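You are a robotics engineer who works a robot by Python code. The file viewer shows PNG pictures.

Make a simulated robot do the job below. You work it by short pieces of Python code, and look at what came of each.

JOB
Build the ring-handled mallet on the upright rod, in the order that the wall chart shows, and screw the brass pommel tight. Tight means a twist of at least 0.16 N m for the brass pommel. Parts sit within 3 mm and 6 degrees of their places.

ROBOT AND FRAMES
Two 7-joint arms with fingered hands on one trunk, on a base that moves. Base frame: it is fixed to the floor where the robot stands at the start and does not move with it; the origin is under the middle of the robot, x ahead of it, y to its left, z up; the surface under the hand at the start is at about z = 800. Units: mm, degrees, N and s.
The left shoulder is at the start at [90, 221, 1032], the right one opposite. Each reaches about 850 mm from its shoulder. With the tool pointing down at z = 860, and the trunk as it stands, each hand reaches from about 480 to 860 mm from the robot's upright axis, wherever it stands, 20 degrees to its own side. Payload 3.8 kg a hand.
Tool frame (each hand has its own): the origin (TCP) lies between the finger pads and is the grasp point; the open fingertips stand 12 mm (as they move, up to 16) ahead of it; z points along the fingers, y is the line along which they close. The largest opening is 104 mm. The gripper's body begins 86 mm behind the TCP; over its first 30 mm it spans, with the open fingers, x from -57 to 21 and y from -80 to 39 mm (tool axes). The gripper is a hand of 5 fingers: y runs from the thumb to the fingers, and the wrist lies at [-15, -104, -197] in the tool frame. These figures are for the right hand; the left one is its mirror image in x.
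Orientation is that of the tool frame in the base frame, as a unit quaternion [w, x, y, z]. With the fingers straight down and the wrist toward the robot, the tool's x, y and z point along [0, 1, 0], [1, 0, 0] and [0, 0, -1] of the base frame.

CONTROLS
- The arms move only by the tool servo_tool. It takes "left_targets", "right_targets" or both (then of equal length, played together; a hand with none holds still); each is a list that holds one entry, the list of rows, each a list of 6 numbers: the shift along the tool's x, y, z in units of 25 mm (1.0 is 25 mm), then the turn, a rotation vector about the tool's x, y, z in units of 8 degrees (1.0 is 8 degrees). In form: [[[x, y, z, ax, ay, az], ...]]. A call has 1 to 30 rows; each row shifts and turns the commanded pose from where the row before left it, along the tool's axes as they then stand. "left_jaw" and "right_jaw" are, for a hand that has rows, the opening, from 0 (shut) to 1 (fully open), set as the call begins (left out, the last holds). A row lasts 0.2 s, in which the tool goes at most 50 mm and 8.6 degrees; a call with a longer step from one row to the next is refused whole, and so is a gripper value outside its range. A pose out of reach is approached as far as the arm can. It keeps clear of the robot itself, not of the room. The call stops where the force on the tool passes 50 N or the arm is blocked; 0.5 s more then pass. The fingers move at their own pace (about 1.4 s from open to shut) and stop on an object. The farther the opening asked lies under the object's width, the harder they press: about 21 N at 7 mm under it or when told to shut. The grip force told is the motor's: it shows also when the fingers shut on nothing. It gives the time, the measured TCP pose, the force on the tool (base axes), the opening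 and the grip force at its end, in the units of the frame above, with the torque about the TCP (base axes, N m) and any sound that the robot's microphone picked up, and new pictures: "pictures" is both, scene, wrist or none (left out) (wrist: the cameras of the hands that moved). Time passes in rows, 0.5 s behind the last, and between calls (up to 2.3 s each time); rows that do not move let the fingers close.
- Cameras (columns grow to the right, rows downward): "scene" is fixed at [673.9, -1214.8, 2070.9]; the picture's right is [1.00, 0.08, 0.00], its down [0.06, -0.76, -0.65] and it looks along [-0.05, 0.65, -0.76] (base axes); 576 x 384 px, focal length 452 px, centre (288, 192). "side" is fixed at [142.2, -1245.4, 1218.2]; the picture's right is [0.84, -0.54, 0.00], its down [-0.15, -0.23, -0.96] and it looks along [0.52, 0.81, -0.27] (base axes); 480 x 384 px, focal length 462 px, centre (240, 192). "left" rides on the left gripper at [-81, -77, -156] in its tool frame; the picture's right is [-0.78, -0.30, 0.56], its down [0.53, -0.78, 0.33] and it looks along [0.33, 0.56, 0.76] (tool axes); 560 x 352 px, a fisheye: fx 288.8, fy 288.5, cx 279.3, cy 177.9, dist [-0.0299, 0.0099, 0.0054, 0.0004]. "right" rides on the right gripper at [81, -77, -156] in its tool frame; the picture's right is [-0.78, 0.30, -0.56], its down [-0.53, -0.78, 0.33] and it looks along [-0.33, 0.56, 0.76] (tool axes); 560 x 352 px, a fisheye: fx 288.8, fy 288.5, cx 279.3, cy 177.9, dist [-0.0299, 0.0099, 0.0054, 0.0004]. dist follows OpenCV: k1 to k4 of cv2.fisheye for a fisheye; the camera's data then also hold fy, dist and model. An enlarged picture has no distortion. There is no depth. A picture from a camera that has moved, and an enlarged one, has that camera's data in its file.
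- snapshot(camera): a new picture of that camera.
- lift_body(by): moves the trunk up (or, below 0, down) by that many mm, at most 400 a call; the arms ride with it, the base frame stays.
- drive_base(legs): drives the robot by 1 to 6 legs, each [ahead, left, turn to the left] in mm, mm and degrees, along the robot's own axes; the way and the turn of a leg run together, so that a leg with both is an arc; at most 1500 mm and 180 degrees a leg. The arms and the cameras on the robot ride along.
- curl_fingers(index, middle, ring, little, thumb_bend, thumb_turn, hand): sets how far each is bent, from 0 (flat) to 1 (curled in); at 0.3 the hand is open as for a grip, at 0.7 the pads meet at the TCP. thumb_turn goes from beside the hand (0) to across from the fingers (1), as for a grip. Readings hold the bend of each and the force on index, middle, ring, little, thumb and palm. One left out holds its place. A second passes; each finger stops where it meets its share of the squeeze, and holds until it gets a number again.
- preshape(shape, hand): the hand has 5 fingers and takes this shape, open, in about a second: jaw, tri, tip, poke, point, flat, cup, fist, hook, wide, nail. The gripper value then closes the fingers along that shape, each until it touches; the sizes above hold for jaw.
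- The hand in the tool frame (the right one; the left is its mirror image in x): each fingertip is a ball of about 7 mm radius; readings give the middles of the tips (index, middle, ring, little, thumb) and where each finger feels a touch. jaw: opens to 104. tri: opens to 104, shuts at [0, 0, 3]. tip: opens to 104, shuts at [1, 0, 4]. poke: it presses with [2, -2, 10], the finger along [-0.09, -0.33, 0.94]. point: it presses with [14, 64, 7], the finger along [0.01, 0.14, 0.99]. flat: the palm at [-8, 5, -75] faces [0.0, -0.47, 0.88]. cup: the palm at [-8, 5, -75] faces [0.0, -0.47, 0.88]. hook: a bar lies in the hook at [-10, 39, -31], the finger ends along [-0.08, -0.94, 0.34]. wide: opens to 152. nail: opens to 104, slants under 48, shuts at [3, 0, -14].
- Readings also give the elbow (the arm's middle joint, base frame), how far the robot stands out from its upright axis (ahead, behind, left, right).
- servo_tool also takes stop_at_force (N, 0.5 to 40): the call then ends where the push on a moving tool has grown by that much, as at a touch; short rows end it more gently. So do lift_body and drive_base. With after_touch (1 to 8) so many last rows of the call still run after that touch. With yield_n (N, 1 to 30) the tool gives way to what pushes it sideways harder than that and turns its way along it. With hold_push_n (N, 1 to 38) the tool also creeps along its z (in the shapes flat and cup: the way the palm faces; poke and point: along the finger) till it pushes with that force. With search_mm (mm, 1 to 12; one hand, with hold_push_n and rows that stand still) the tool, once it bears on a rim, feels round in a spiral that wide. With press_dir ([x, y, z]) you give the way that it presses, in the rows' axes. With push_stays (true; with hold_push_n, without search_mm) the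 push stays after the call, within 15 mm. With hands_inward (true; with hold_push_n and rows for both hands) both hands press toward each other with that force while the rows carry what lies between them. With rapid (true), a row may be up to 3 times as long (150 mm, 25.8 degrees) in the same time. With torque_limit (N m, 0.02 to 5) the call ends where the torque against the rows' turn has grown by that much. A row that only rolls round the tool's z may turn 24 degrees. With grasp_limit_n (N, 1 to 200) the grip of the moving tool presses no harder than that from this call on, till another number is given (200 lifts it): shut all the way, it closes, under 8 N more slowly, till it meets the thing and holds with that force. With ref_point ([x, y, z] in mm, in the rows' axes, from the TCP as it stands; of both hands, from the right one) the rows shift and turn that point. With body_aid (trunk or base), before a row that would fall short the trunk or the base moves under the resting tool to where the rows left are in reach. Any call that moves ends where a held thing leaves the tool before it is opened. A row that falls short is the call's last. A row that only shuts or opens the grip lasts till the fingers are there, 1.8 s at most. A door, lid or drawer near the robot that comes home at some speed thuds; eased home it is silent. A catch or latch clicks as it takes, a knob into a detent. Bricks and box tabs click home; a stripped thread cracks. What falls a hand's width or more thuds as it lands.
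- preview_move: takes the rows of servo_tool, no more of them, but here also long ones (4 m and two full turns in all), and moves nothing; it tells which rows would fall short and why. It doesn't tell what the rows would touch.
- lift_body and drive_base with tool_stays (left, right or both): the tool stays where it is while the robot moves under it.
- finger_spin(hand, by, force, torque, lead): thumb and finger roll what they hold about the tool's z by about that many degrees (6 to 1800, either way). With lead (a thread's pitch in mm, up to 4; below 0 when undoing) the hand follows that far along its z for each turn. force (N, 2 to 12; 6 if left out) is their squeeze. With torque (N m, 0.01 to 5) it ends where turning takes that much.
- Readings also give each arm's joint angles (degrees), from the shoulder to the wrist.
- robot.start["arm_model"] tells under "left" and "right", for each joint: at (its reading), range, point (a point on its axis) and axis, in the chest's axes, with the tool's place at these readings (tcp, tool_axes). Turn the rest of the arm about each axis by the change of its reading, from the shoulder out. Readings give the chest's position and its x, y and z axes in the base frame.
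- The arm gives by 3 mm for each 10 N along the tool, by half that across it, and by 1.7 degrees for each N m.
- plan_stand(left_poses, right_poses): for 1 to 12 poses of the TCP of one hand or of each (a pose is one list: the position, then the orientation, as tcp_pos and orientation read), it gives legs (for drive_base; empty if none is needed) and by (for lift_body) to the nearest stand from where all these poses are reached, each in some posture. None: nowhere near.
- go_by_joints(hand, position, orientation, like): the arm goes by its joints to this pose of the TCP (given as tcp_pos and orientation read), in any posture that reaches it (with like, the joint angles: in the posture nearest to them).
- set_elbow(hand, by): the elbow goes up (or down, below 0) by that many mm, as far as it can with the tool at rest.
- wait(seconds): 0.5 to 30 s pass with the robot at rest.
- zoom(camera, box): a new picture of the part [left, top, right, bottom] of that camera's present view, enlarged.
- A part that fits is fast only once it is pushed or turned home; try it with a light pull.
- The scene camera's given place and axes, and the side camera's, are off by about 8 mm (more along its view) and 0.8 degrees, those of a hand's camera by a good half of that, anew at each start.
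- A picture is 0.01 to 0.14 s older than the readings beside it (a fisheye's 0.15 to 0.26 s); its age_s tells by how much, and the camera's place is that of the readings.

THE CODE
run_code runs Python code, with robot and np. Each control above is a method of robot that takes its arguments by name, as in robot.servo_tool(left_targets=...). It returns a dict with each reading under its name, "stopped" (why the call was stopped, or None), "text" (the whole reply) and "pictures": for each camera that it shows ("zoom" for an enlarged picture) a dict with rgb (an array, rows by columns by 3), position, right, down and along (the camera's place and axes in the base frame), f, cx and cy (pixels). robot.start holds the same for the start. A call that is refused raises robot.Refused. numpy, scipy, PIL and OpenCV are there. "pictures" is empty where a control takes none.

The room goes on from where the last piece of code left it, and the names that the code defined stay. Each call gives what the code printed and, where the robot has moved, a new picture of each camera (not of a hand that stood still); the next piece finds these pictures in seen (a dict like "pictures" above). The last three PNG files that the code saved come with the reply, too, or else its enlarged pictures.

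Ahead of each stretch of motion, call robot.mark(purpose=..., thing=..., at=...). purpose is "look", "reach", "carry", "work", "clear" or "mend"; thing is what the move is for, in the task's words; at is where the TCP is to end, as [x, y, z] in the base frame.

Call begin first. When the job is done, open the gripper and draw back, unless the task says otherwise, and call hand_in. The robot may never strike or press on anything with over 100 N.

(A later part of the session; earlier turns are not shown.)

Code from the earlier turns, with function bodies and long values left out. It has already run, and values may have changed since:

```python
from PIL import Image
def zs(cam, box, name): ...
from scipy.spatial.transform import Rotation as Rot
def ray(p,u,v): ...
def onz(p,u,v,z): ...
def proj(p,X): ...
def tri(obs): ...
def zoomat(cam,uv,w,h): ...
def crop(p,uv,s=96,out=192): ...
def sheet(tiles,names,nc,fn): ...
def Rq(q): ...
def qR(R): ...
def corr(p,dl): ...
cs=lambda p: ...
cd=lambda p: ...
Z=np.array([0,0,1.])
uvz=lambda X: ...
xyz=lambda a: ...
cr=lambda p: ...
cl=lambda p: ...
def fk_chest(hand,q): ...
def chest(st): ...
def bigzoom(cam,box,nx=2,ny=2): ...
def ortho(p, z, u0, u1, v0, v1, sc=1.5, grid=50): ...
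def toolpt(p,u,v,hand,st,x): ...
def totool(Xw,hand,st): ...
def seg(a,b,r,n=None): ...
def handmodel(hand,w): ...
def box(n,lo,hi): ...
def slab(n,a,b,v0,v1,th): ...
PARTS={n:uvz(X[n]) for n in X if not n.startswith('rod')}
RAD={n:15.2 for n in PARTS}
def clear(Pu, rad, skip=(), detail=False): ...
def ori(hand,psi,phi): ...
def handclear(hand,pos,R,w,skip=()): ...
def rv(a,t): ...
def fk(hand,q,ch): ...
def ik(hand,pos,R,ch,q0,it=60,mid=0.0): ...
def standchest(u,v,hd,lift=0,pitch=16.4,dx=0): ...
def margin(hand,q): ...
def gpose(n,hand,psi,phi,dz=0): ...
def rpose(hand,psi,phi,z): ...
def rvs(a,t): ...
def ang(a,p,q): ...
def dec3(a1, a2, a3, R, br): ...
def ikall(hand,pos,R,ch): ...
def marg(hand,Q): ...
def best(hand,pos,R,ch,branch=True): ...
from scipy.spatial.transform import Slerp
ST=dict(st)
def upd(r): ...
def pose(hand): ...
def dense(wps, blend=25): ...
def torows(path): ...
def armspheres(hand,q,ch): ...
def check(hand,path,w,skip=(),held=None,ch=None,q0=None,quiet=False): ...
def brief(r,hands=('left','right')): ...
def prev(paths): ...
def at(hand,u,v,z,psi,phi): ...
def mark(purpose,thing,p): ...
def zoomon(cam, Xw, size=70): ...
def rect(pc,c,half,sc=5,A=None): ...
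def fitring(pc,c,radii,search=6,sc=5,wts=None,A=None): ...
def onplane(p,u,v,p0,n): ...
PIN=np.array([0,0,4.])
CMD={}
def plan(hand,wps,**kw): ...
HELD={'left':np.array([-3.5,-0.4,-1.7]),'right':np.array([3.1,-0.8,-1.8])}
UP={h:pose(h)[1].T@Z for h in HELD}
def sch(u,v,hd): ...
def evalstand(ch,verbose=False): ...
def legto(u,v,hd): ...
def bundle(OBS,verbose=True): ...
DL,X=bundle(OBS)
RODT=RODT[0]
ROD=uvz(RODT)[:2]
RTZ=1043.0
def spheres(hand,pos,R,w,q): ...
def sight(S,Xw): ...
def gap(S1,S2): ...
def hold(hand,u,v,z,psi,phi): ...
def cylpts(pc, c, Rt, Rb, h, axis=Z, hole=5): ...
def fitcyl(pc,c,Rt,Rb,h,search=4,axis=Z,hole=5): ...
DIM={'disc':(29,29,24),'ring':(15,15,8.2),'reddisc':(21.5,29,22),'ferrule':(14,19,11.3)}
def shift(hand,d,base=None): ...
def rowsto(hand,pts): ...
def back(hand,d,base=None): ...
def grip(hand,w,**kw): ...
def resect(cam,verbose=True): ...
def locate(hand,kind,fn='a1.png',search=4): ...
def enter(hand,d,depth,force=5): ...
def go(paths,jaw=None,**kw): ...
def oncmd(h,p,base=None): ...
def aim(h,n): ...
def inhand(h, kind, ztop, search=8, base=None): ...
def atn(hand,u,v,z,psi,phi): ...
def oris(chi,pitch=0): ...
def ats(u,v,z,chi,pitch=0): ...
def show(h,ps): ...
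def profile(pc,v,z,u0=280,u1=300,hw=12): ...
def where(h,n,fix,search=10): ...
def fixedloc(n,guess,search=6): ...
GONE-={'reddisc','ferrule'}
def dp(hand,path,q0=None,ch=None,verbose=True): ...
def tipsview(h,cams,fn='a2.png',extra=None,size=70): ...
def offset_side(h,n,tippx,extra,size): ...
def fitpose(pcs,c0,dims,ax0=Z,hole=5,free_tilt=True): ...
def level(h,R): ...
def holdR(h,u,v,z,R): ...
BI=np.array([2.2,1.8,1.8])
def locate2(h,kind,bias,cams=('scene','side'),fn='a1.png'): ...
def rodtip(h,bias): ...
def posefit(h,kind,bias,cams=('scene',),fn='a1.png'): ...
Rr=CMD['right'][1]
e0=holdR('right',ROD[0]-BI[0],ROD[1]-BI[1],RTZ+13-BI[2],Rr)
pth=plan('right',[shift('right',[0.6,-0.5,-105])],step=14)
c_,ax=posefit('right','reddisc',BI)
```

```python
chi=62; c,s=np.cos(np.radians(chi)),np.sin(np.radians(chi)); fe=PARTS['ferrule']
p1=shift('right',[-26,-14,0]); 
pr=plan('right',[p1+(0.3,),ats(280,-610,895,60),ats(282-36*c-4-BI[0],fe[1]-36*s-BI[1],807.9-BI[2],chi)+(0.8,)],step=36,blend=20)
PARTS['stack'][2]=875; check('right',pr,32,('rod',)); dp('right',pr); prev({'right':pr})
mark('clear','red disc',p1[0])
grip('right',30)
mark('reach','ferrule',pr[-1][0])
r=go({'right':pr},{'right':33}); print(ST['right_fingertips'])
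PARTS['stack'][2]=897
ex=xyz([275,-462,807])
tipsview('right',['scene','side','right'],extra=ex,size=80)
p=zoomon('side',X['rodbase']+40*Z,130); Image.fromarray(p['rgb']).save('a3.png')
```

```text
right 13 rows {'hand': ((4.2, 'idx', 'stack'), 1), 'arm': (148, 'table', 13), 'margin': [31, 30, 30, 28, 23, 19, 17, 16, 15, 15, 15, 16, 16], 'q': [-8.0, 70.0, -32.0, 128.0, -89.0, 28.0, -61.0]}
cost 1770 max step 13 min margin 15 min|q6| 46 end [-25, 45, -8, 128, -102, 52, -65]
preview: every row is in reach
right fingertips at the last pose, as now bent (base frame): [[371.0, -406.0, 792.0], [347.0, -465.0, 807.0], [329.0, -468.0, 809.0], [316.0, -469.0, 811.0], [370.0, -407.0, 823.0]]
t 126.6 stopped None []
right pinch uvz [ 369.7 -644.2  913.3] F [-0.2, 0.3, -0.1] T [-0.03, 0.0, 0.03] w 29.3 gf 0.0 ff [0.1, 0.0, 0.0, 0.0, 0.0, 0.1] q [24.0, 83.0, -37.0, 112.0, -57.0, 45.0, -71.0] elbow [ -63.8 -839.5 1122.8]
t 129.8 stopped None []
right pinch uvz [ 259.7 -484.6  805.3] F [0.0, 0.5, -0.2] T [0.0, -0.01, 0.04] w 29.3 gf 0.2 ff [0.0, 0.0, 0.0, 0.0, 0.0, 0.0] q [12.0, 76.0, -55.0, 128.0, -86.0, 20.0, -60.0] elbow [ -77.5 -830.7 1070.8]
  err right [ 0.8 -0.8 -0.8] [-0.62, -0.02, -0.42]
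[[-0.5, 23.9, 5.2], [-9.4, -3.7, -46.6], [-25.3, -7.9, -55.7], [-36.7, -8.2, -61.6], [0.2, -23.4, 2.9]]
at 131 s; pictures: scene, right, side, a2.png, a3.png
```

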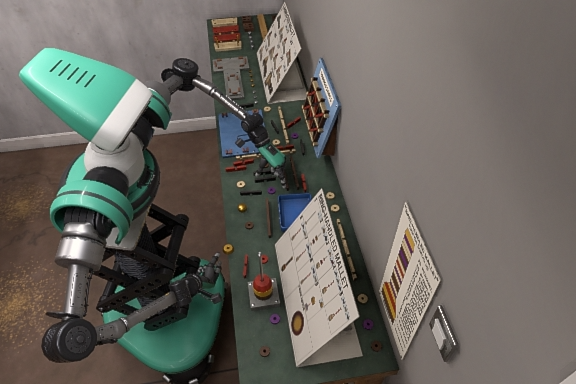

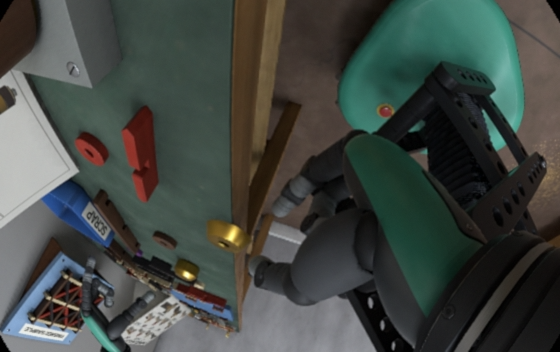

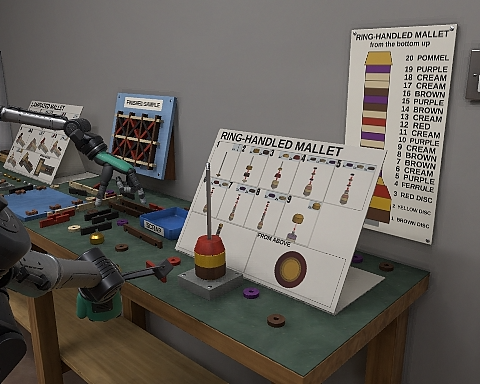

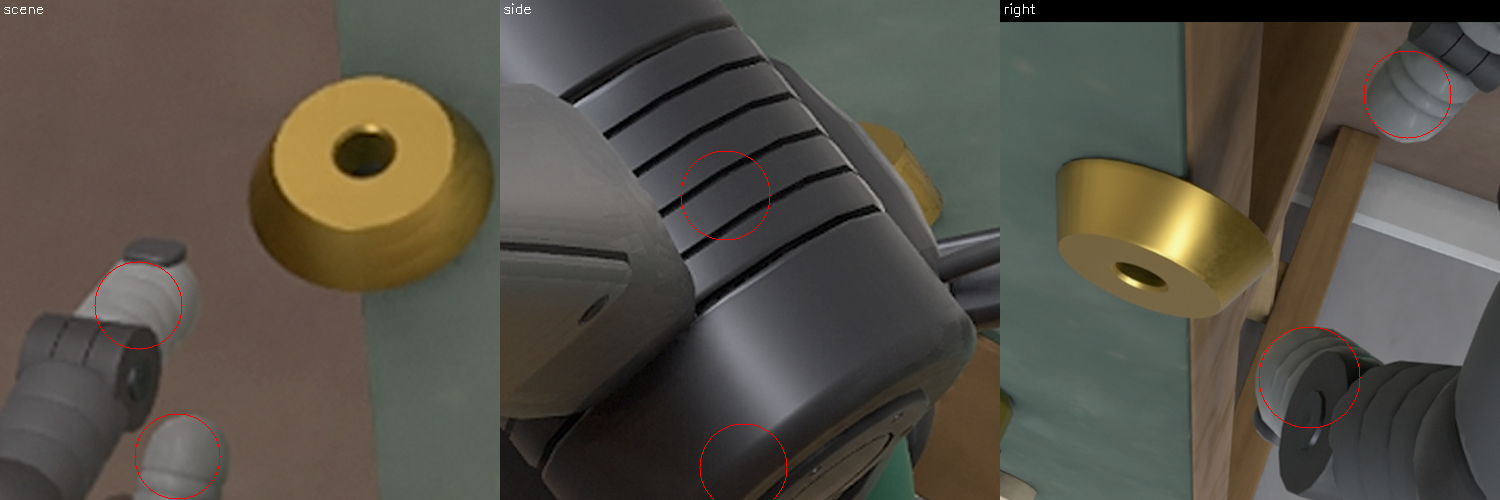

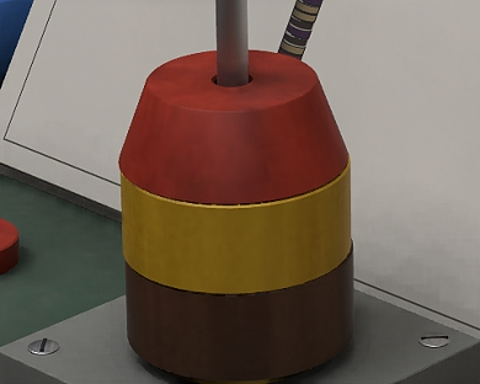

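```python
dl,xr=offset_side('right','ferrule',{4:(154,298),0:(185,457)},ex,80)
PIN_=PIN.copy()
pr=plan('right',[ats(xr[0]-12.6-dl[0],xr[1]-dl[1],807.4+0.3-dl[2],chi)],n=5)
mark('reach','ferrule',pr[-1][0])
r=go({'right':pr},stop_at_force=3)
tipsview('right',['scene','right'],extra=xyz([288,-450,807]),size=60)
```

```text
ferrule scene [ 294.7 -450.4  813.1] 0.85
hand score 0.67
true - commanded [ 2.4  0.2 -0.3] res 1.2
t 137.2 stopped None []
right pinch uvz [ 278.  -452.1  807.3] F [-0.2, 1.6, -0.6] T [0.0, -0.01, -0.02] w 29.3 gf 0.0 ff [0.0, 0.0, 0.1, 0.0, 0.0, 0.0] q [16.0, 68.0, -56.0, 127.0, -103.0, 24.0, -44.0] elbow [ -62.9 -816.9 1038.3]
  err right [-1.7 -1.5 -0.7] [-0.75, -0.14, -0.41]
at 138 s; pictures: scene, right, side, a1.png, a2.png
```

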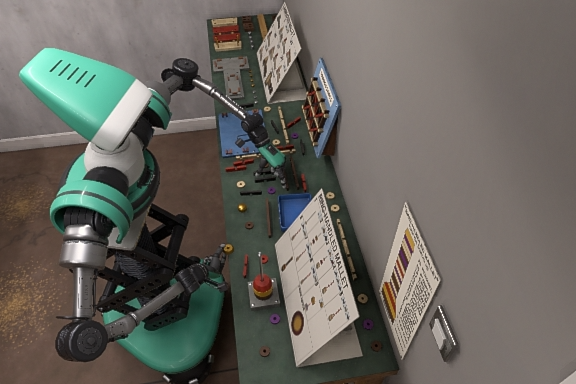

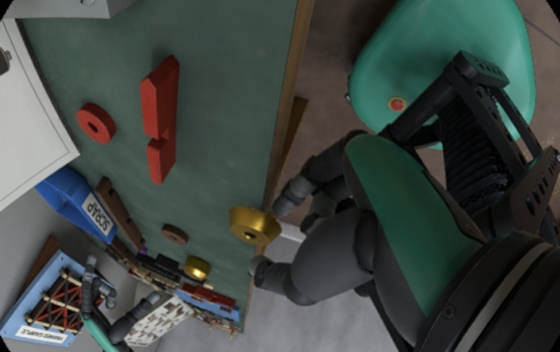

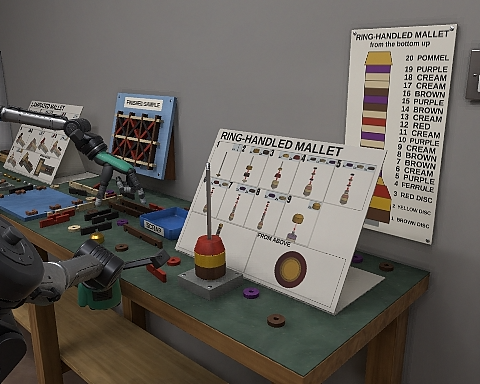

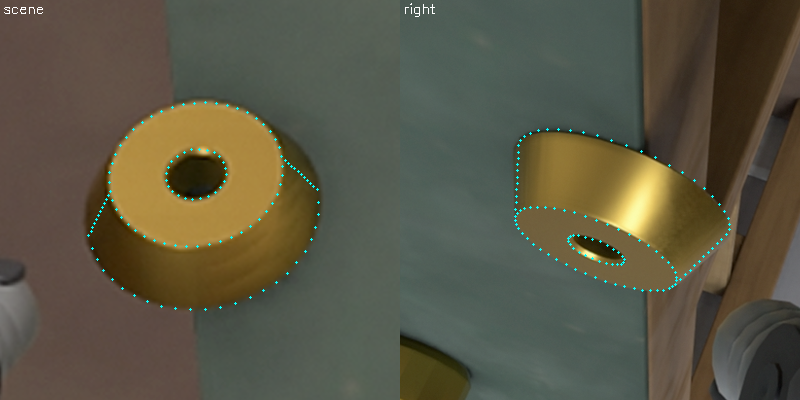

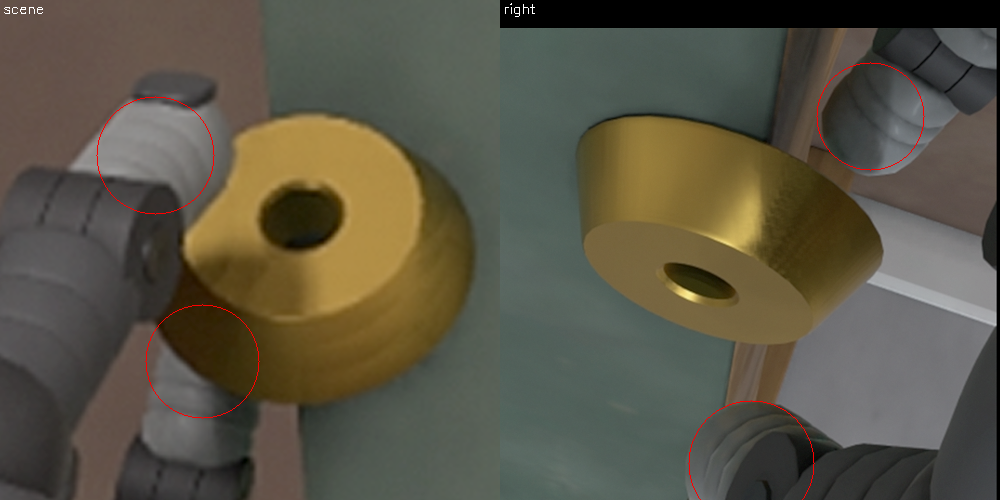

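```python
grip('right',0,grasp_limit_n=10); print(ST['right_fingertips'],ST.get('right_touch'))
HELD['right']=CMD['right'][1].T@(xyz([xr[0],xr[1],814])-xyz(dl)-CMD['right'][0]); UP['right']=CMD['right'][1].T@Z
c_,ax=posefit('right','ferrule',dl); print(uvz(c_))
```

```text
t 141.4 stopped None []
right pinch uvz [ 277.7 -452.3  807.1] F [-0.3, -0.5, -0.1] T [-0.02, -0.01, 0.02] w 7.3 gf 10.0 ff [8.5, 0.1, 0.1, 0.0, 7.5, 0.0] q [16.0, 68.0, -56.0, 127.0, -103.0, 24.0, -44.0] elbow [ -62.9 -816.9 1038.3]
[[1.0, 10.3, 3.7], [-8.9, -3.9, -49.4], [-24.7, -6.9, -58.0], [-35.9, -7.9, -63.8], [-0.1, -11.3, 3.2]] [[0.7, 5.2, 4.2], None, None, None, [0.0, -6.4, 3.0]]
top - rod tip [ -95.7  190.3 -228.6] tilt [-0.2, 0.2] [0.75, 0.61]
[ 295.  -451.6  814.4]
at 142 s; pictures: scene, right, side, a1.png
```

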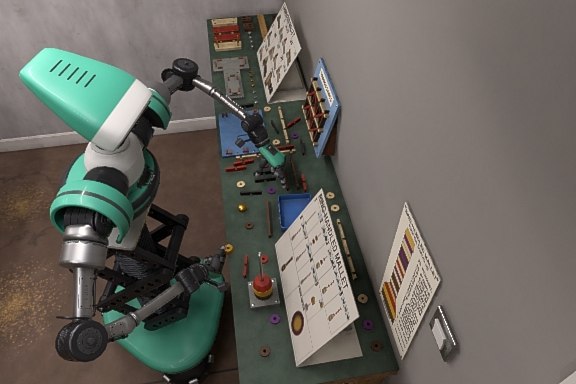

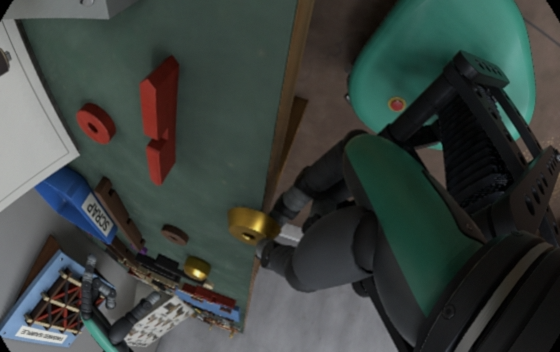

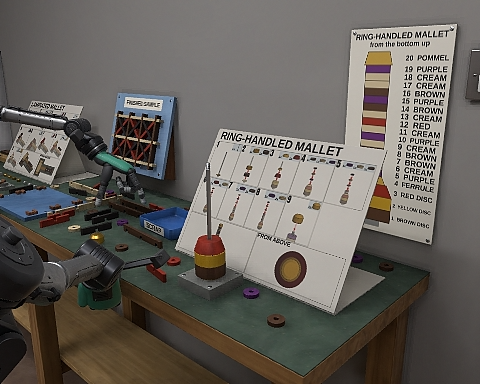

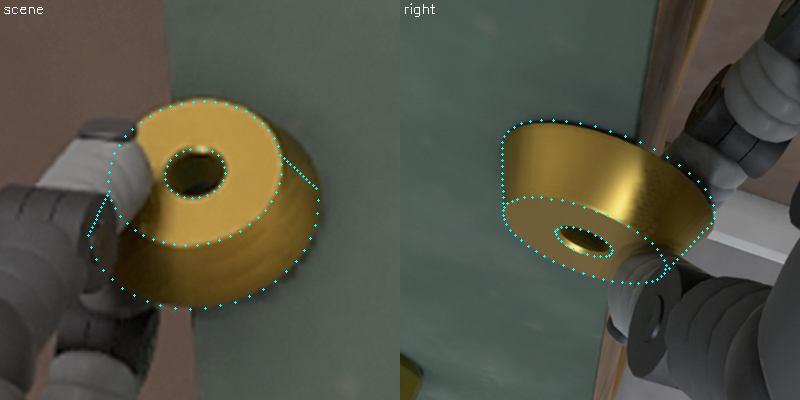

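```python
HELD['right']=CMD['right'][1].T@(c_-xyz(dl)-CMD['right'][0]); GONE.add('ferrule')
mark('carry','ferrule',RODT+[0,0,20])
r=go({'right':rowsto('right',[shift('right',d) for d in([0,0,2],[0,0,6])])}); print(ST['right_fingertips'],ST.get('right_touch'))
c_,ax=posefit('right','ferrule',dl); print(uvz(c_))
```

```text
t 142.8 stopped None []
right pinch uvz [ 280.5 -449.9  812.1] F [1.0, -0.3, -1.4] T [0.02, 0.0, -0.02] w 7.0 gf 9.8 ff [9.4, 0.0, 0.0, 0.0, 8.6, 0.0] q [16.0, 69.0, -56.0, 128.0, -103.0, 25.0, -43.0] elbow [ -58.4 -819.1 1041.6]
  err right [ 0.8  0.7 -1.9] [-0.69, 0.01, -0.25]
[[1.0, 10.3, 3.7], [-7.6, -2.1, -59.7], [-25.2, -4.7, -64.5], [-37.2, -5.6, -69.9], [-0.1, -11.3, 3.2]] [[0.7, 4.0, 4.1], None, None, None, [0.2, -5.1, 2.4]]
top - rod tip [ -95.6  190.7 -222.6] tilt [0.2, -0.4] [0.74, 0.61]
[ 295.2 -451.1  820.5]
at 143 s; pictures: scene, right, side, a1.png
```

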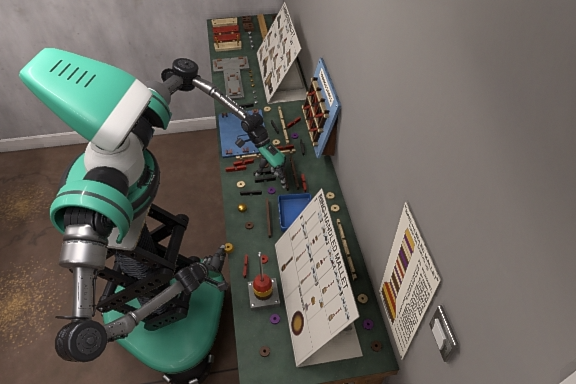

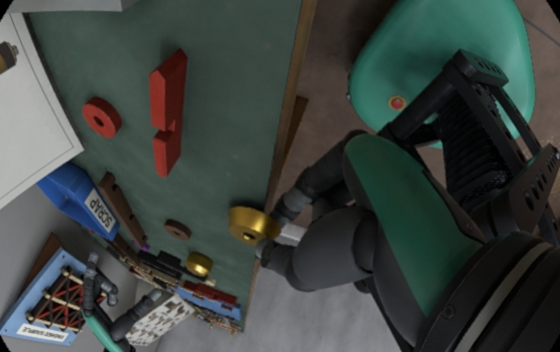

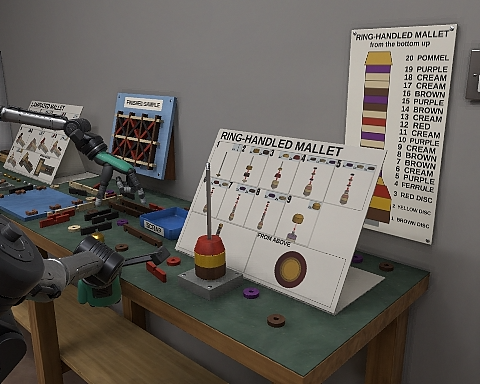

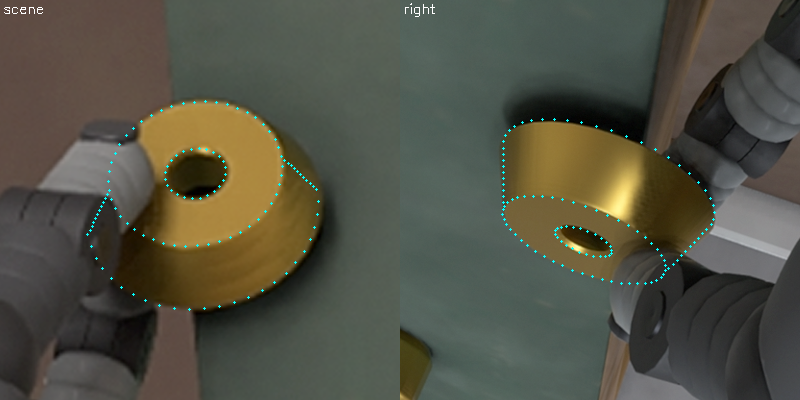

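```python
HELD['right']=CMD['right'][1].T@(c_-xyz(dl)-CMD['right'][0]); UP['right']=CMD['right'][1].T@ax; print(HELD['right'])
pr=plan('right',[holdR('right',295,-455,875,oris(62))+(0.8,),holdR('right',330,-570,1010,oris(62)),holdR('right',360,-635,1085,oris(62)),holdR('right',ROD[0]-BI[0]-4,ROD[1]-BI[1],1086,oris(62)),holdR('right',ROD[0]-BI[0],ROD[1]-BI[1],RTZ+11.4+20-BI[2],oris(62))+(0.5,)],step=32,blend=18)
check('right',pr,12); dp('right',pr)
print([np.round(uvz(p+R@HELD['right'])-[*ROD,RTZ+11.4]).tolist() for p,R in pr[-7:]])
mark('carry','ferrule',pr[-1][0])
r=go({'right':pr})
RTp=rodtip('right',BI)
c_,ax=posefit('right','ferrule',BI)
```

```text
[11.9 -6.8  9.5]
right 15 rows {'hand': ((7.0, 'tip', 'rod'), 15), 'arm': (145, 'table', 1), 'margin': [14, 11, 8, 7, 6, 7, 8, 10, 12, 15, 19, 24, 29, 31, 31], 'q': [-8.0, 103.0, 10.0, 112.0, -30.0, 54.0, -74.0]}
cost 2687 max step 12 min margin 6 min|q6| 27 end [22, 57, 4, 112, -73, 86, -47]
[[-59.0, 69.0, -41.0], [-50.0, 50.0, -19.0], [-42.0, 30.0, 3.0], [-32.0, 12.0, 24.0], [-11.0, 0.0, 30.0], [-4.0, -2.0, 22.0], [-2.0, -2.0, 18.0]]
t 146.6 stopped None []
right pinch uvz [ 375.1 -642.7 1065.2] F [1.0, -1.5, -0.9] T [0.01, 0.0, -0.02] w 6.9 gf 10.1 ff [9.2, 0.0, 0.0, 0.0, 8.6, 0.0] q [36.0, 84.0, -25.0, 113.0, -51.0, 64.0, -59.0] elbow [ -59.1 -847.5 1142.3]
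  err right [-0.4  0.3 -0.6] [-0.23, 0.17, -0.26]
top - rod tip [ 0.1  0.9 30.8] tilt [-2.3, 0.0] [0.7, 0.6]
at 147 s; pictures: scene, right, side, a2.png, a1.png
```

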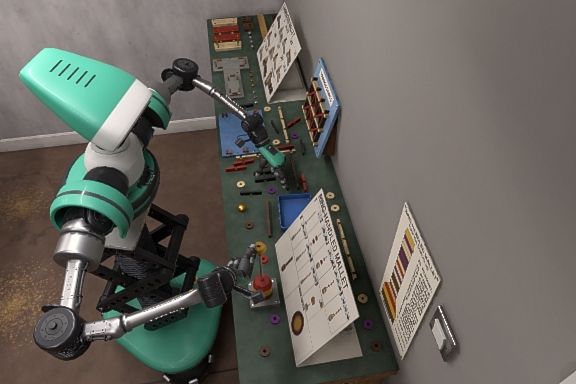

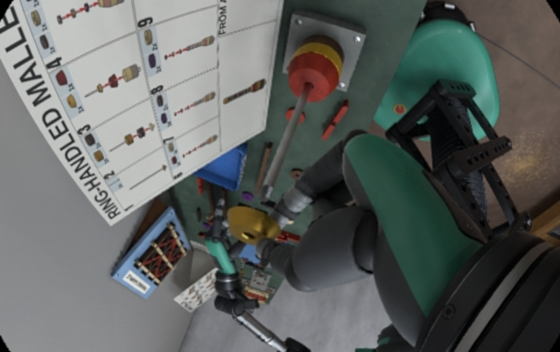

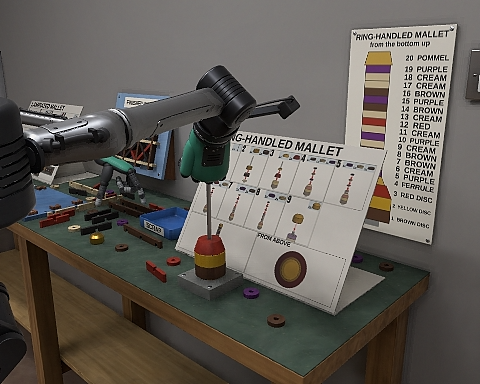

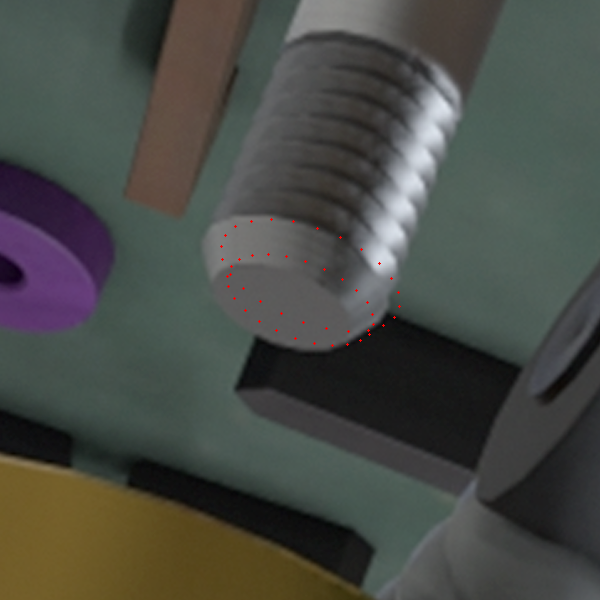

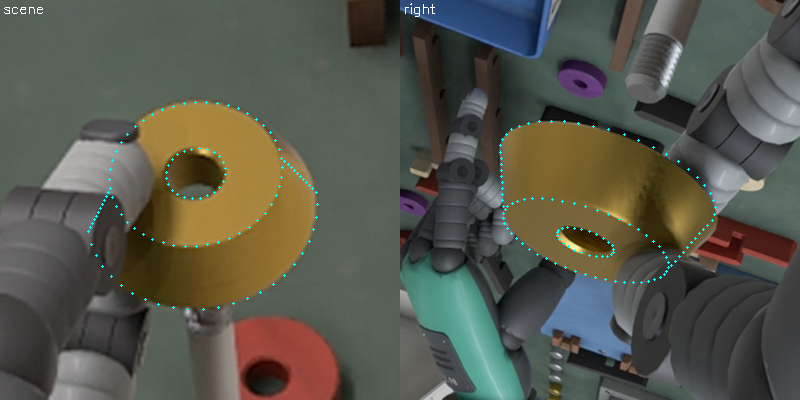

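```python
p,c0,s_=RTp; o,d=ray(p,*(c0+(np.array([284,307])-300)*s_/600)); w=RODT-o; BI2=BI+uvz(w-(w@d)*d); print(BI2)
c_,ax=posefit('right','ferrule',BI2)
HELD['right']=CMD['right'][1].T@(c_-xyz(BI2)-CMD['right'][0]); UP['right']=CMD['right'][1].T@ax
Rr=CMD['right'][1]
pth=rowsto('right',[holdR('right',ROD[0]-BI2[0],ROD[1]-BI2[1],RTZ+11.4+z-BI2[2],Rr) for z in(15,10,5,0,-4,-8,-12,-16,-21,-26)])
mark('carry','ferrule',pth[-1][0]-[0,0,90])
r=go({'right':pth},stop_at_force=4)
c_,ax=posefit('right','ferrule',BI2)
```

```text
[1.7 1.6 1.4]
top - rod tip [ 0.1  1.5 30. ] tilt [-2.0, -0.0] [0.69, 0.6]
t 152.4 stopped None []
right pinch uvz [ 374.2 -644.  1020.4] F [-0.1, 0.2, -0.6] T [0.01, 0.04, 0.01] w 6.9 gf 10.3 ff [9.2, 0.1, 0.0, 0.0, 8.5, 0.0] q [33.0, 83.0, -28.0, 112.0, -53.0, 62.0, -62.0] elbow [ -55.3 -844.2 1128.5]
  err right [-1.   0.5 -1.3] [-0.33, 0.01, -0.34]
top - rod tip [ -0.    0.7 -15. ] tilt [0.3, 0.4] [0.6, 0.57]
at 153 s; pictures: scene, right, side, a1.png
```

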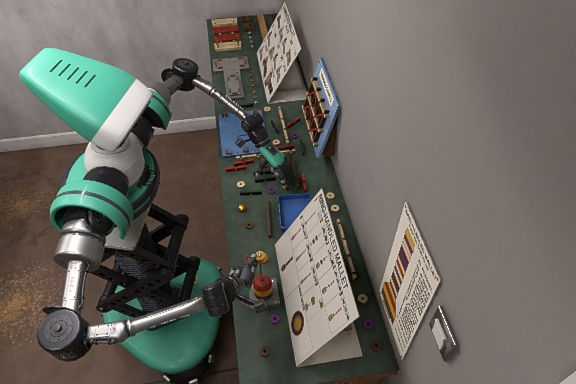

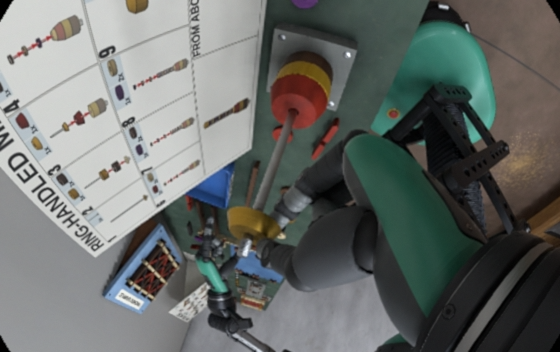

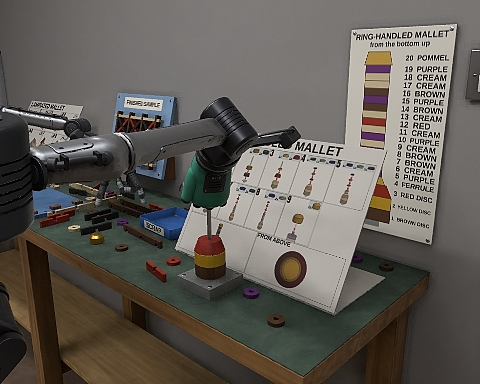

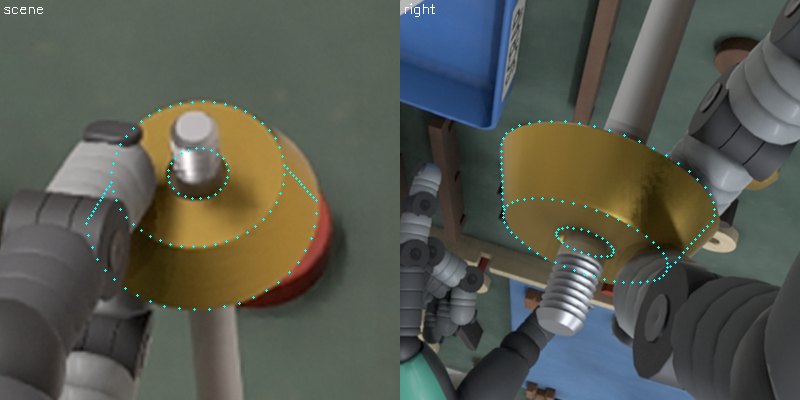

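```python
PARTS['stack'][2]=897; RAD['stack']=23
print([(dz,handclear('right',*shift('right',[0,-0.8,-dz]),20,('rod',))) for dz in(85,90,95,100)])
pth=plan('right',[shift('right',[0,-0.8,-92])],step=14)
r=go({'right':pth},stop_at_force=6)
RAD['stack']=29
b1=PARTS['B1']
p1=shift('right',[-30,-16,0]); end=at('right',b1[0]-2,b1[1]-2,850,-15,14); Ra=p1[1]
Rm=Slerp([0,1],Rot.from_matrix([Ra,end[1]]))([0.15,0.6]).as_matrix()
pr=plan('right',[p1+(0.3,),(xyz([300,-720,945]),Rm[0]),(xyz([330,-810,920]),Rm[1]),end],step=40,blend=25)
res=check('right',pr[1:],40,('rod',)); dp('right',pr); prev({'right':pr}); print(check('right',pr[2:],40,quiet=True)['hand'])
print('sight',sight(spheres('right',*end,40,res['q']),RODT+[0,0,10]))
```

```text
[(85, (6.9, 'idx', 'stack')), (90, (2.9, 'idx', 'stack')), (95, (-0.3, 'tip', 'stack')), (100, (-4.4, 'tip', 'stack'))]
t 159.1 stopped None []
right pinch uvz [ 373.  -643.7  931.2] F [0.0, 0.0, -0.4] T [0.05, 0.03, -0.01] w 7.1 gf 10.2 ff [9.4, 0.0, 0.0, 0.0, 8.8, 0.0] q [28.0, 78.0, -36.0, 107.0, -56.0, 55.0, -71.0] elbow [ -54.1 -839.3 1102.5]
  err right [-2.2  1.6  1.5] [-0.41, 0.04, -0.33]
right 20 rows {'hand': ((-3.8, 'tip', 'stack'), 1), 'arm': (189, 'rod', 1), 'margin': [36, 35, 34, 35, 36, 38, 40, 41, 43, 43, 38, 33, 29, 25, 22, 20, 18, 17, 17, 17], 'q': [-31.0, 104.0, 9.0, 104.0, -87.0, 20.0, -155.0]}
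cost 1816 max step 12 min margin 17 min|q6| 19 end [-31, 104, 9, 104, -87, 20, -155]
preview: every row is in reach
right fingertips at the last pose, as now bent (base frame): [[567.0, -706.0, 852.0], [555.0, -730.0, 911.0], [553.0, -748.0, 914.0], [552.0, -760.0, 915.0], [546.0, -707.0, 852.0]]
((2.7, 'tip', 'stack'), 1)
sight [0, 116]
at 160 s; pictures: scene, right, side
```

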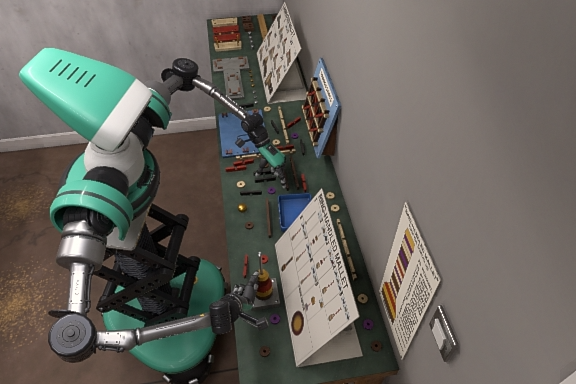

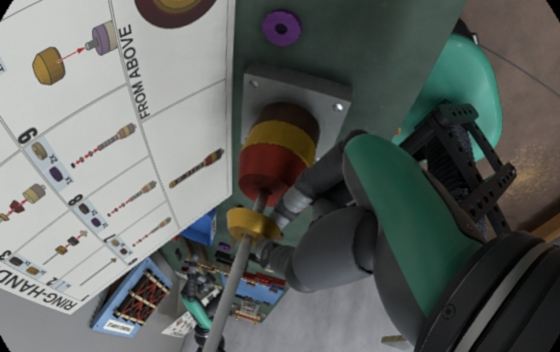

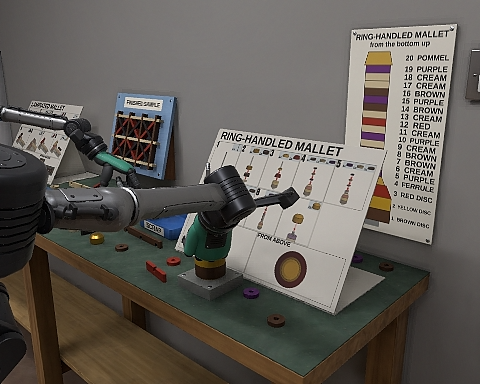

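```python
p1=shift('right',[-30,-16,3])
end=at('right',b1[0]-2,b1[1]-2,845,-22,14); Rm=Slerp([0,1],Rot.from_matrix([Ra,end[1]]))([0.15,0.6]).as_matrix()
pr=plan('right',[p1+(0.3,),(xyz([300,-720,945]),Rm[0]),(xyz([330,-810,920]),Rm[1]),end],step=40,blend=25)
print(check('right',pr[2:],18,quiet=True)['hand'])
mark('clear','ferrule',pr[-1][0])
grip('right',17)
r=go({'right':pr})
PARTS['stack'][2]=908.5
p=zoomon('side',X['rodbase']+55*Z,110); Image.fromarray(p['rgb']).save('a2.png')
fl=resect('left')
p=zoomon('left',X['P3'],60); cc,v=where('left','P3',fl); cq,v2=aim('left','P3'); sheet([v,v2],['P3','P3 cmd'],2,'a1.png')
```

```text
((12.7, 'tip', 'stack'), 1)
t 161.1 stopped None []
right pinch uvz [ 375.3 -646.6  929.9] F [-0.4, 0.7, -1.0] T [0.0, -0.02, -0.01] w 17.4 gf 0.1 ff [0.4, 0.0, 0.0, 0.1, 0.1, 0.1] q [28.0, 78.0, -36.0, 107.0, -56.0, 55.0, -71.0] elbow [ -53.9 -839.5 1101. ]
t 165.6 stopped None []
right pinch uvz [ 368.4 -821.   846.2] F [0.3, -0.1, 0.6] T [0.02, -0.01, 0.02] w 16.6 gf 0.0 ff [0.0, 0.1, 0.0, 0.1, 0.0, 0.0] q [21.0, 84.0, -32.0, 106.0, -112.0, 37.0, -141.0] elbow [ -65.1 -844.5 1126.7]
  err right [-0.3  0.5  1.2] [-0.2, 0.15, -0.2]
resect left [('B3', [-0.5, 1.2]), ('C4', [-2.5, 0.9]), ('P3', [-1.2, 0.4]), ('R1', [-0.8, 1.9])] shift [ 0.4 -0.2  1. ] [-0.02, -0.05, 0.02] rms 0.07
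P3 map [ 474.7 -215.   809.9] commanded frame [ 472.1 -214.8  810.9] score 0.97
aim left P3 [ 472.5 -214.9  809.9] map diff [-2.3  0.1  0. ] score 0.97
at 169 s; pictures: scene, right, side, a2.png, a1.png
```

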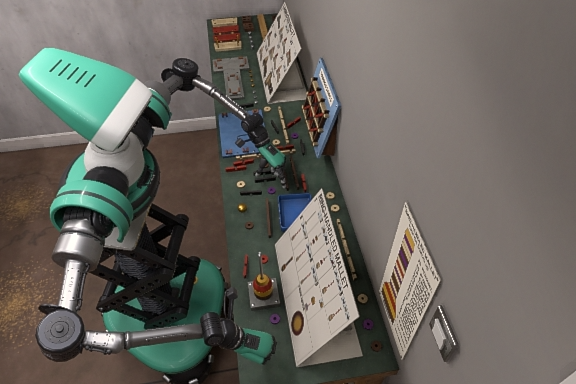

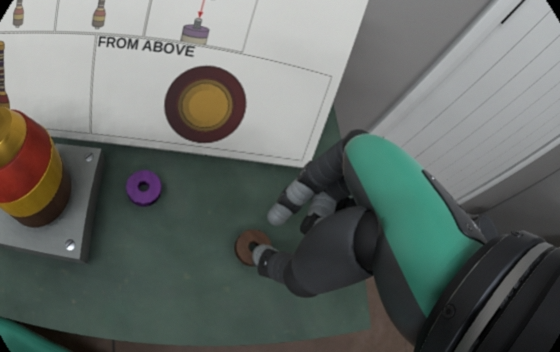

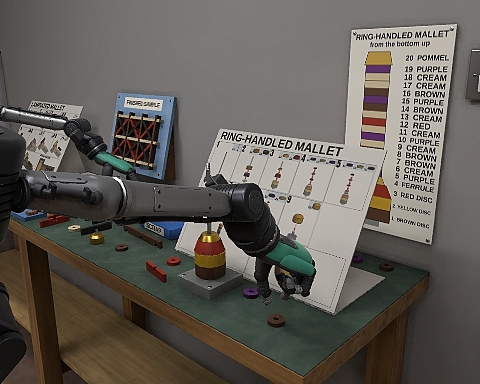

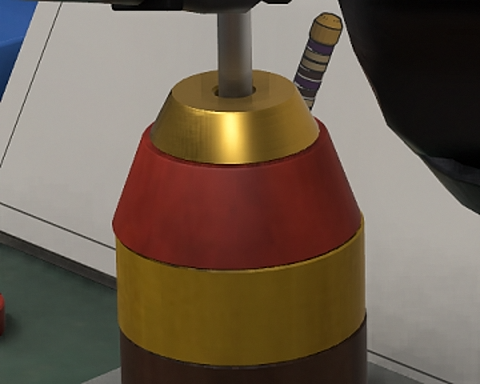

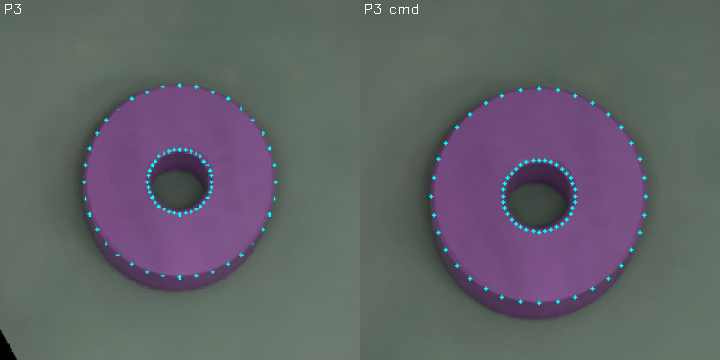

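```python
print([(a,handclear('left',*gpose('P3','left',a,15),42,('P3',))) for a in(-45,-40,-35,-30)])
pl=plan('left',[at('left',cq[0],cq[1],832,-38,15),at('left',cq[0],cq[1],816,-38,15)+(0.7,)],n=5,blend=6)
mark('reach','purple ring',pl[-1][0]-[0,0,7])
r=go({'left':pl},{'left':42})
pl=rowsto('left',[shift('left',[0,0,-2.5*k]) for k in range(1,6)])
r=go({'left':pl},stop_at_force=2); print(uvz(CMD['left'][0]+CMD['left'][1]@PIN),ST['left_fingertips'],ST.get('left_touch'))
tipsview('left',['side','scene','left'],extra=X['P3']-4*Z,size=70)
```

```text
[(-45, (12.3, 'idx', 'tray')), (-40, (13.5, 'curl', 'bar7')), (-35, (13.8, 'curl', 'bar7')), (-30, (12.3, 'curl', 'bar10'))]
t 170.0 stopped None []
left pinch uvz [ 474.7 -214.6  816.9] F [-0.6, 0.5, 0.5] T [0.0, 0.0, 0.01] w 44.2 gf 2.7 ff [0.0, 0.0, 0.1, 0.1, 0.1, 0.0] q [47.0, 77.0, -63.0, 113.0, 78.0, -35.0, 13.0] elbow [ 212.8  128.6 1103.8]
  err left [2.2 0.3 0.9] [0.07, -0.52, -0.18]
t 171.6 stopped stopped in row 5 (left hand): the force on the tool changed by as much as was asked; the commanded pose now lies on the row's line, as far along as the tool got []
left pinch uvz [ 475.5 -214.8  807.6] F [-0.2, 0.9, 2.0] T [0.04, 0.04, -0.01] w 41.4 gf 0.0 ff [0.1, 0.1, 0.0, 0.1, 2.4, 0.0] q [47.0, 76.0, -63.0, 112.0, 78.0, -34.0, 13.0] elbow [ 212.5  126.3 1101.4]
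  err left [3.  0.  4.1] [0.15, -0.37, -0.11]
[ 472.5 -214.9  807.6] [[0.0, 28.4, 4.1], [9.2, -3.6, -46.6], [24.3, -7.6, -55.2], [36.4, -7.9, -61.0], [-0.3, -29.1, 3.0]] [None, None, None, None, [5.1, -31.8, 12.0]]
at 172 s; pictures: scene, left, side, a2.png
```

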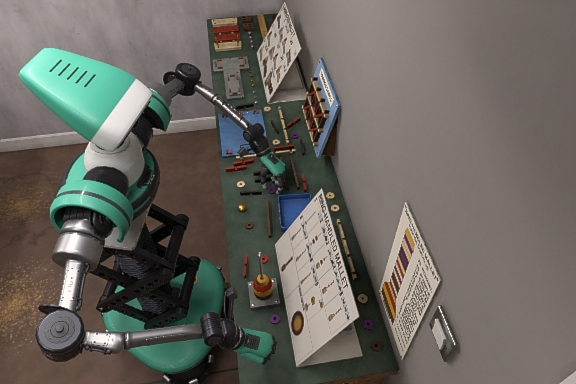

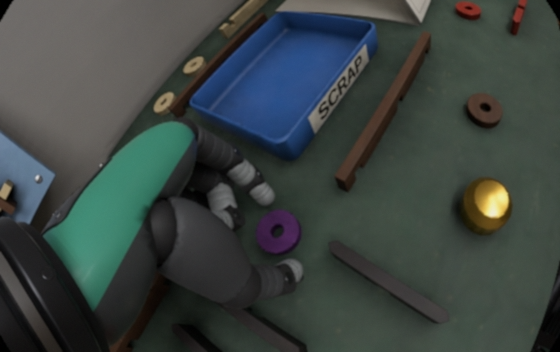

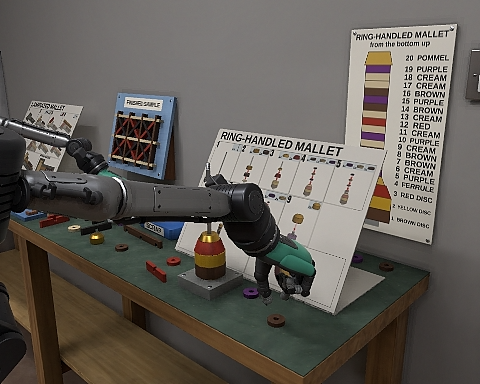

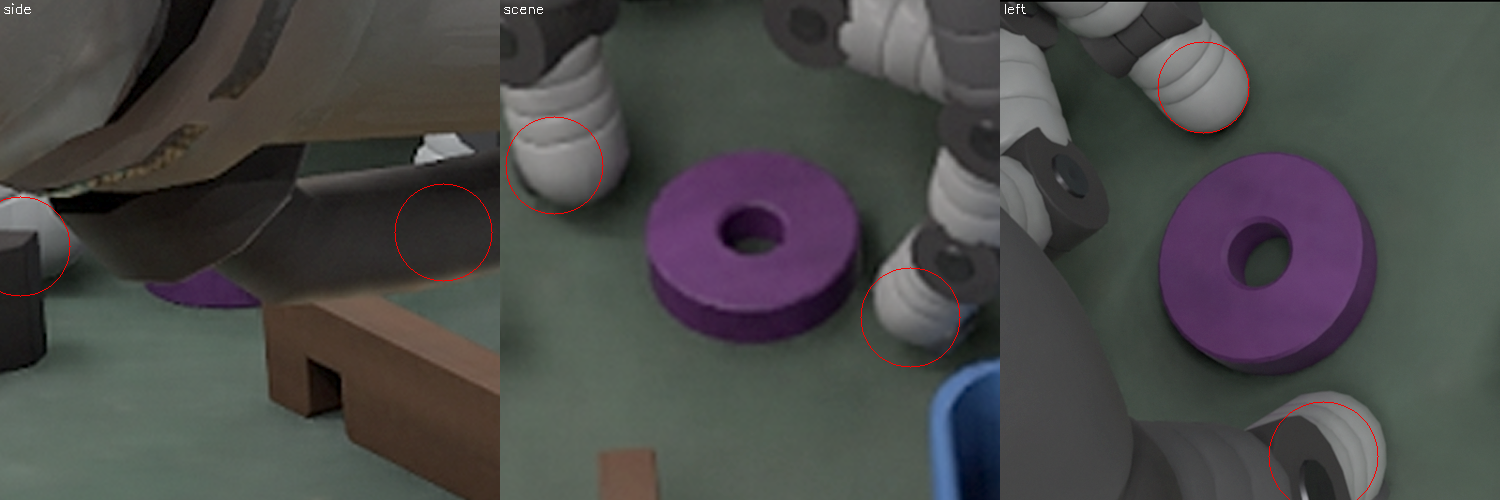

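```python
grip('left',0,grasp_limit_n=6); print(ST['left_fingertips'],ST.get('left_touch'))
mark('carry','purple ring',RODT+[0,0,15])
r=go({'left':rowsto('left',[shift('left',[0,0,3]),shift('left',[0,0,8])])}); print(ST['left_fingertips'],ST.get('left_touch'))
tipsview('left',['scene','left'],extra=X['P3']+2*Z,size=60)
```

```text
t 173.1 stopped None []
left pinch uvz [ 475.2 -214.9  807.4] F [-1.0, 0.4, 3.1] T [0.01, 0.01, 0.04] w 25.0 gf 6.5 ff [5.6, 0.0, 0.1, 0.0, 7.4, 0.0] q [47.0, 76.0, -63.0, 112.0, 78.0, -34.0, 13.0] elbow [ 212.5  126.3 1101.4]
[[0.2, 18.4, 4.0], [8.6, -3.7, -52.2], [25.1, -6.9, -60.4], [36.5, -6.3, -64.7], [-1.6, -21.6, 3.3]] [[1.2, 13.6, 3.3], None, None, None, [1.0, -18.8, 5.4]]
t 173.9 stopped None []
left pinch uvz [ 474.1 -214.1  814.8] F [0.1, 0.6, 0.1] T [0.0, 0.03, 0.02] w 24.9 gf 6.2 ff [5.7, 0.1, 0.0, 0.1, 5.6, 0.0] q [47.0, 77.0, -63.0, 113.0, 78.0, -35.0, 13.0] elbow [ 210.8  129.1 1104.5]
  err left [ 1.6  0.8 -0.8] [0.07, -0.52, -0.18]
[[0.6, 19.0, 4.0], [7.6, -3.4, -57.5], [25.2, -5.8, -64.0], [36.7, -6.4, -69.6], [0.3, -21.2, 3.2]] [[0.6, 14.4, 3.7], None, None, None, [-0.1, -15.5, 4.9]]
at 174 s; pictures: scene, left, side, a2.png
```

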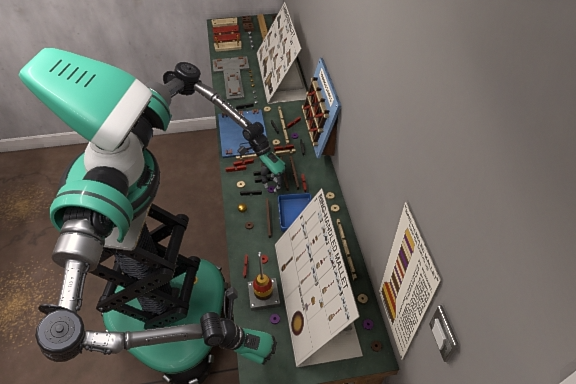

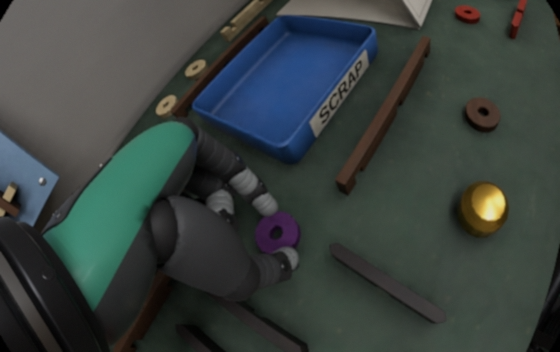

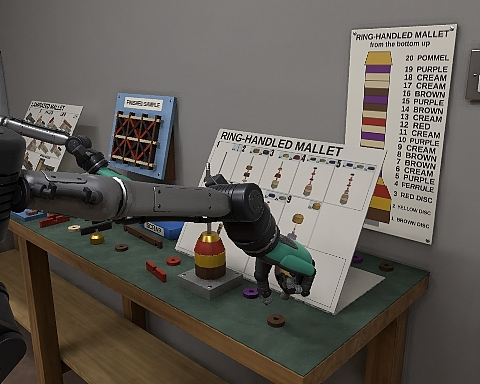

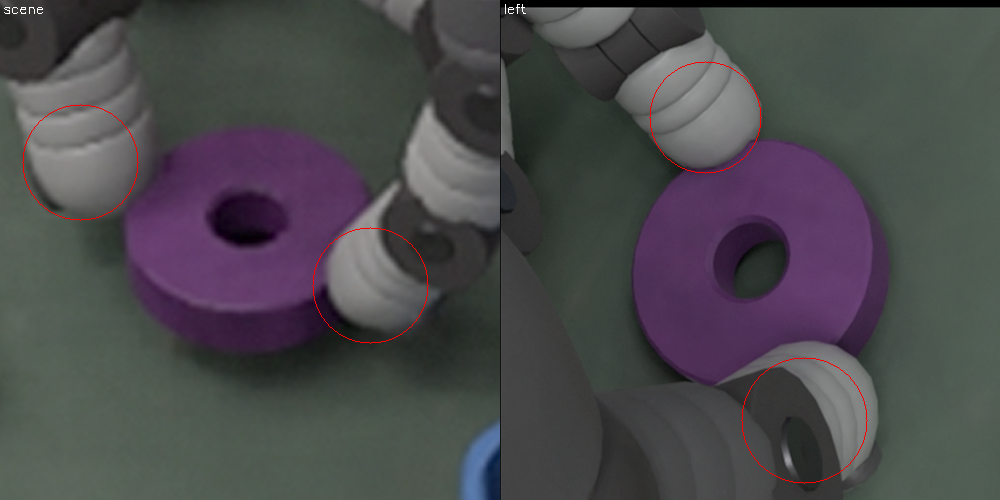

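```python
DIM['ring']=(14.9,15,8.2); GONE.add('P3')
BL=np.array([2.2,0.2,2.0])
HELD['left']=PIN+np.array([0,-1,0.5]); UP['left']=CMD['left'][1].T@Z
c_,ax=posefit('left','ring',BL); print(uvz(c_))
print('in tool',CMD['left'][1].T@(c_-xyz(BL)-CMD['left'][0]),np.round(np.degrees(CMD['left'][1].T@ax),1),np.round(np.degrees(UP['left']),1))
```

```text
top - rod tip [  84.4  428.1 -226.6] tilt [-1.0, -0.6] [0.73, 0.65]
[ 475.1 -213.8  816.4]
in tool [ 1.3 -0.2  4.9] [-15.9  -0.4 -55. ] [-14.8  -0.  -55.3]
at 174 s; pictures: a1.png
```

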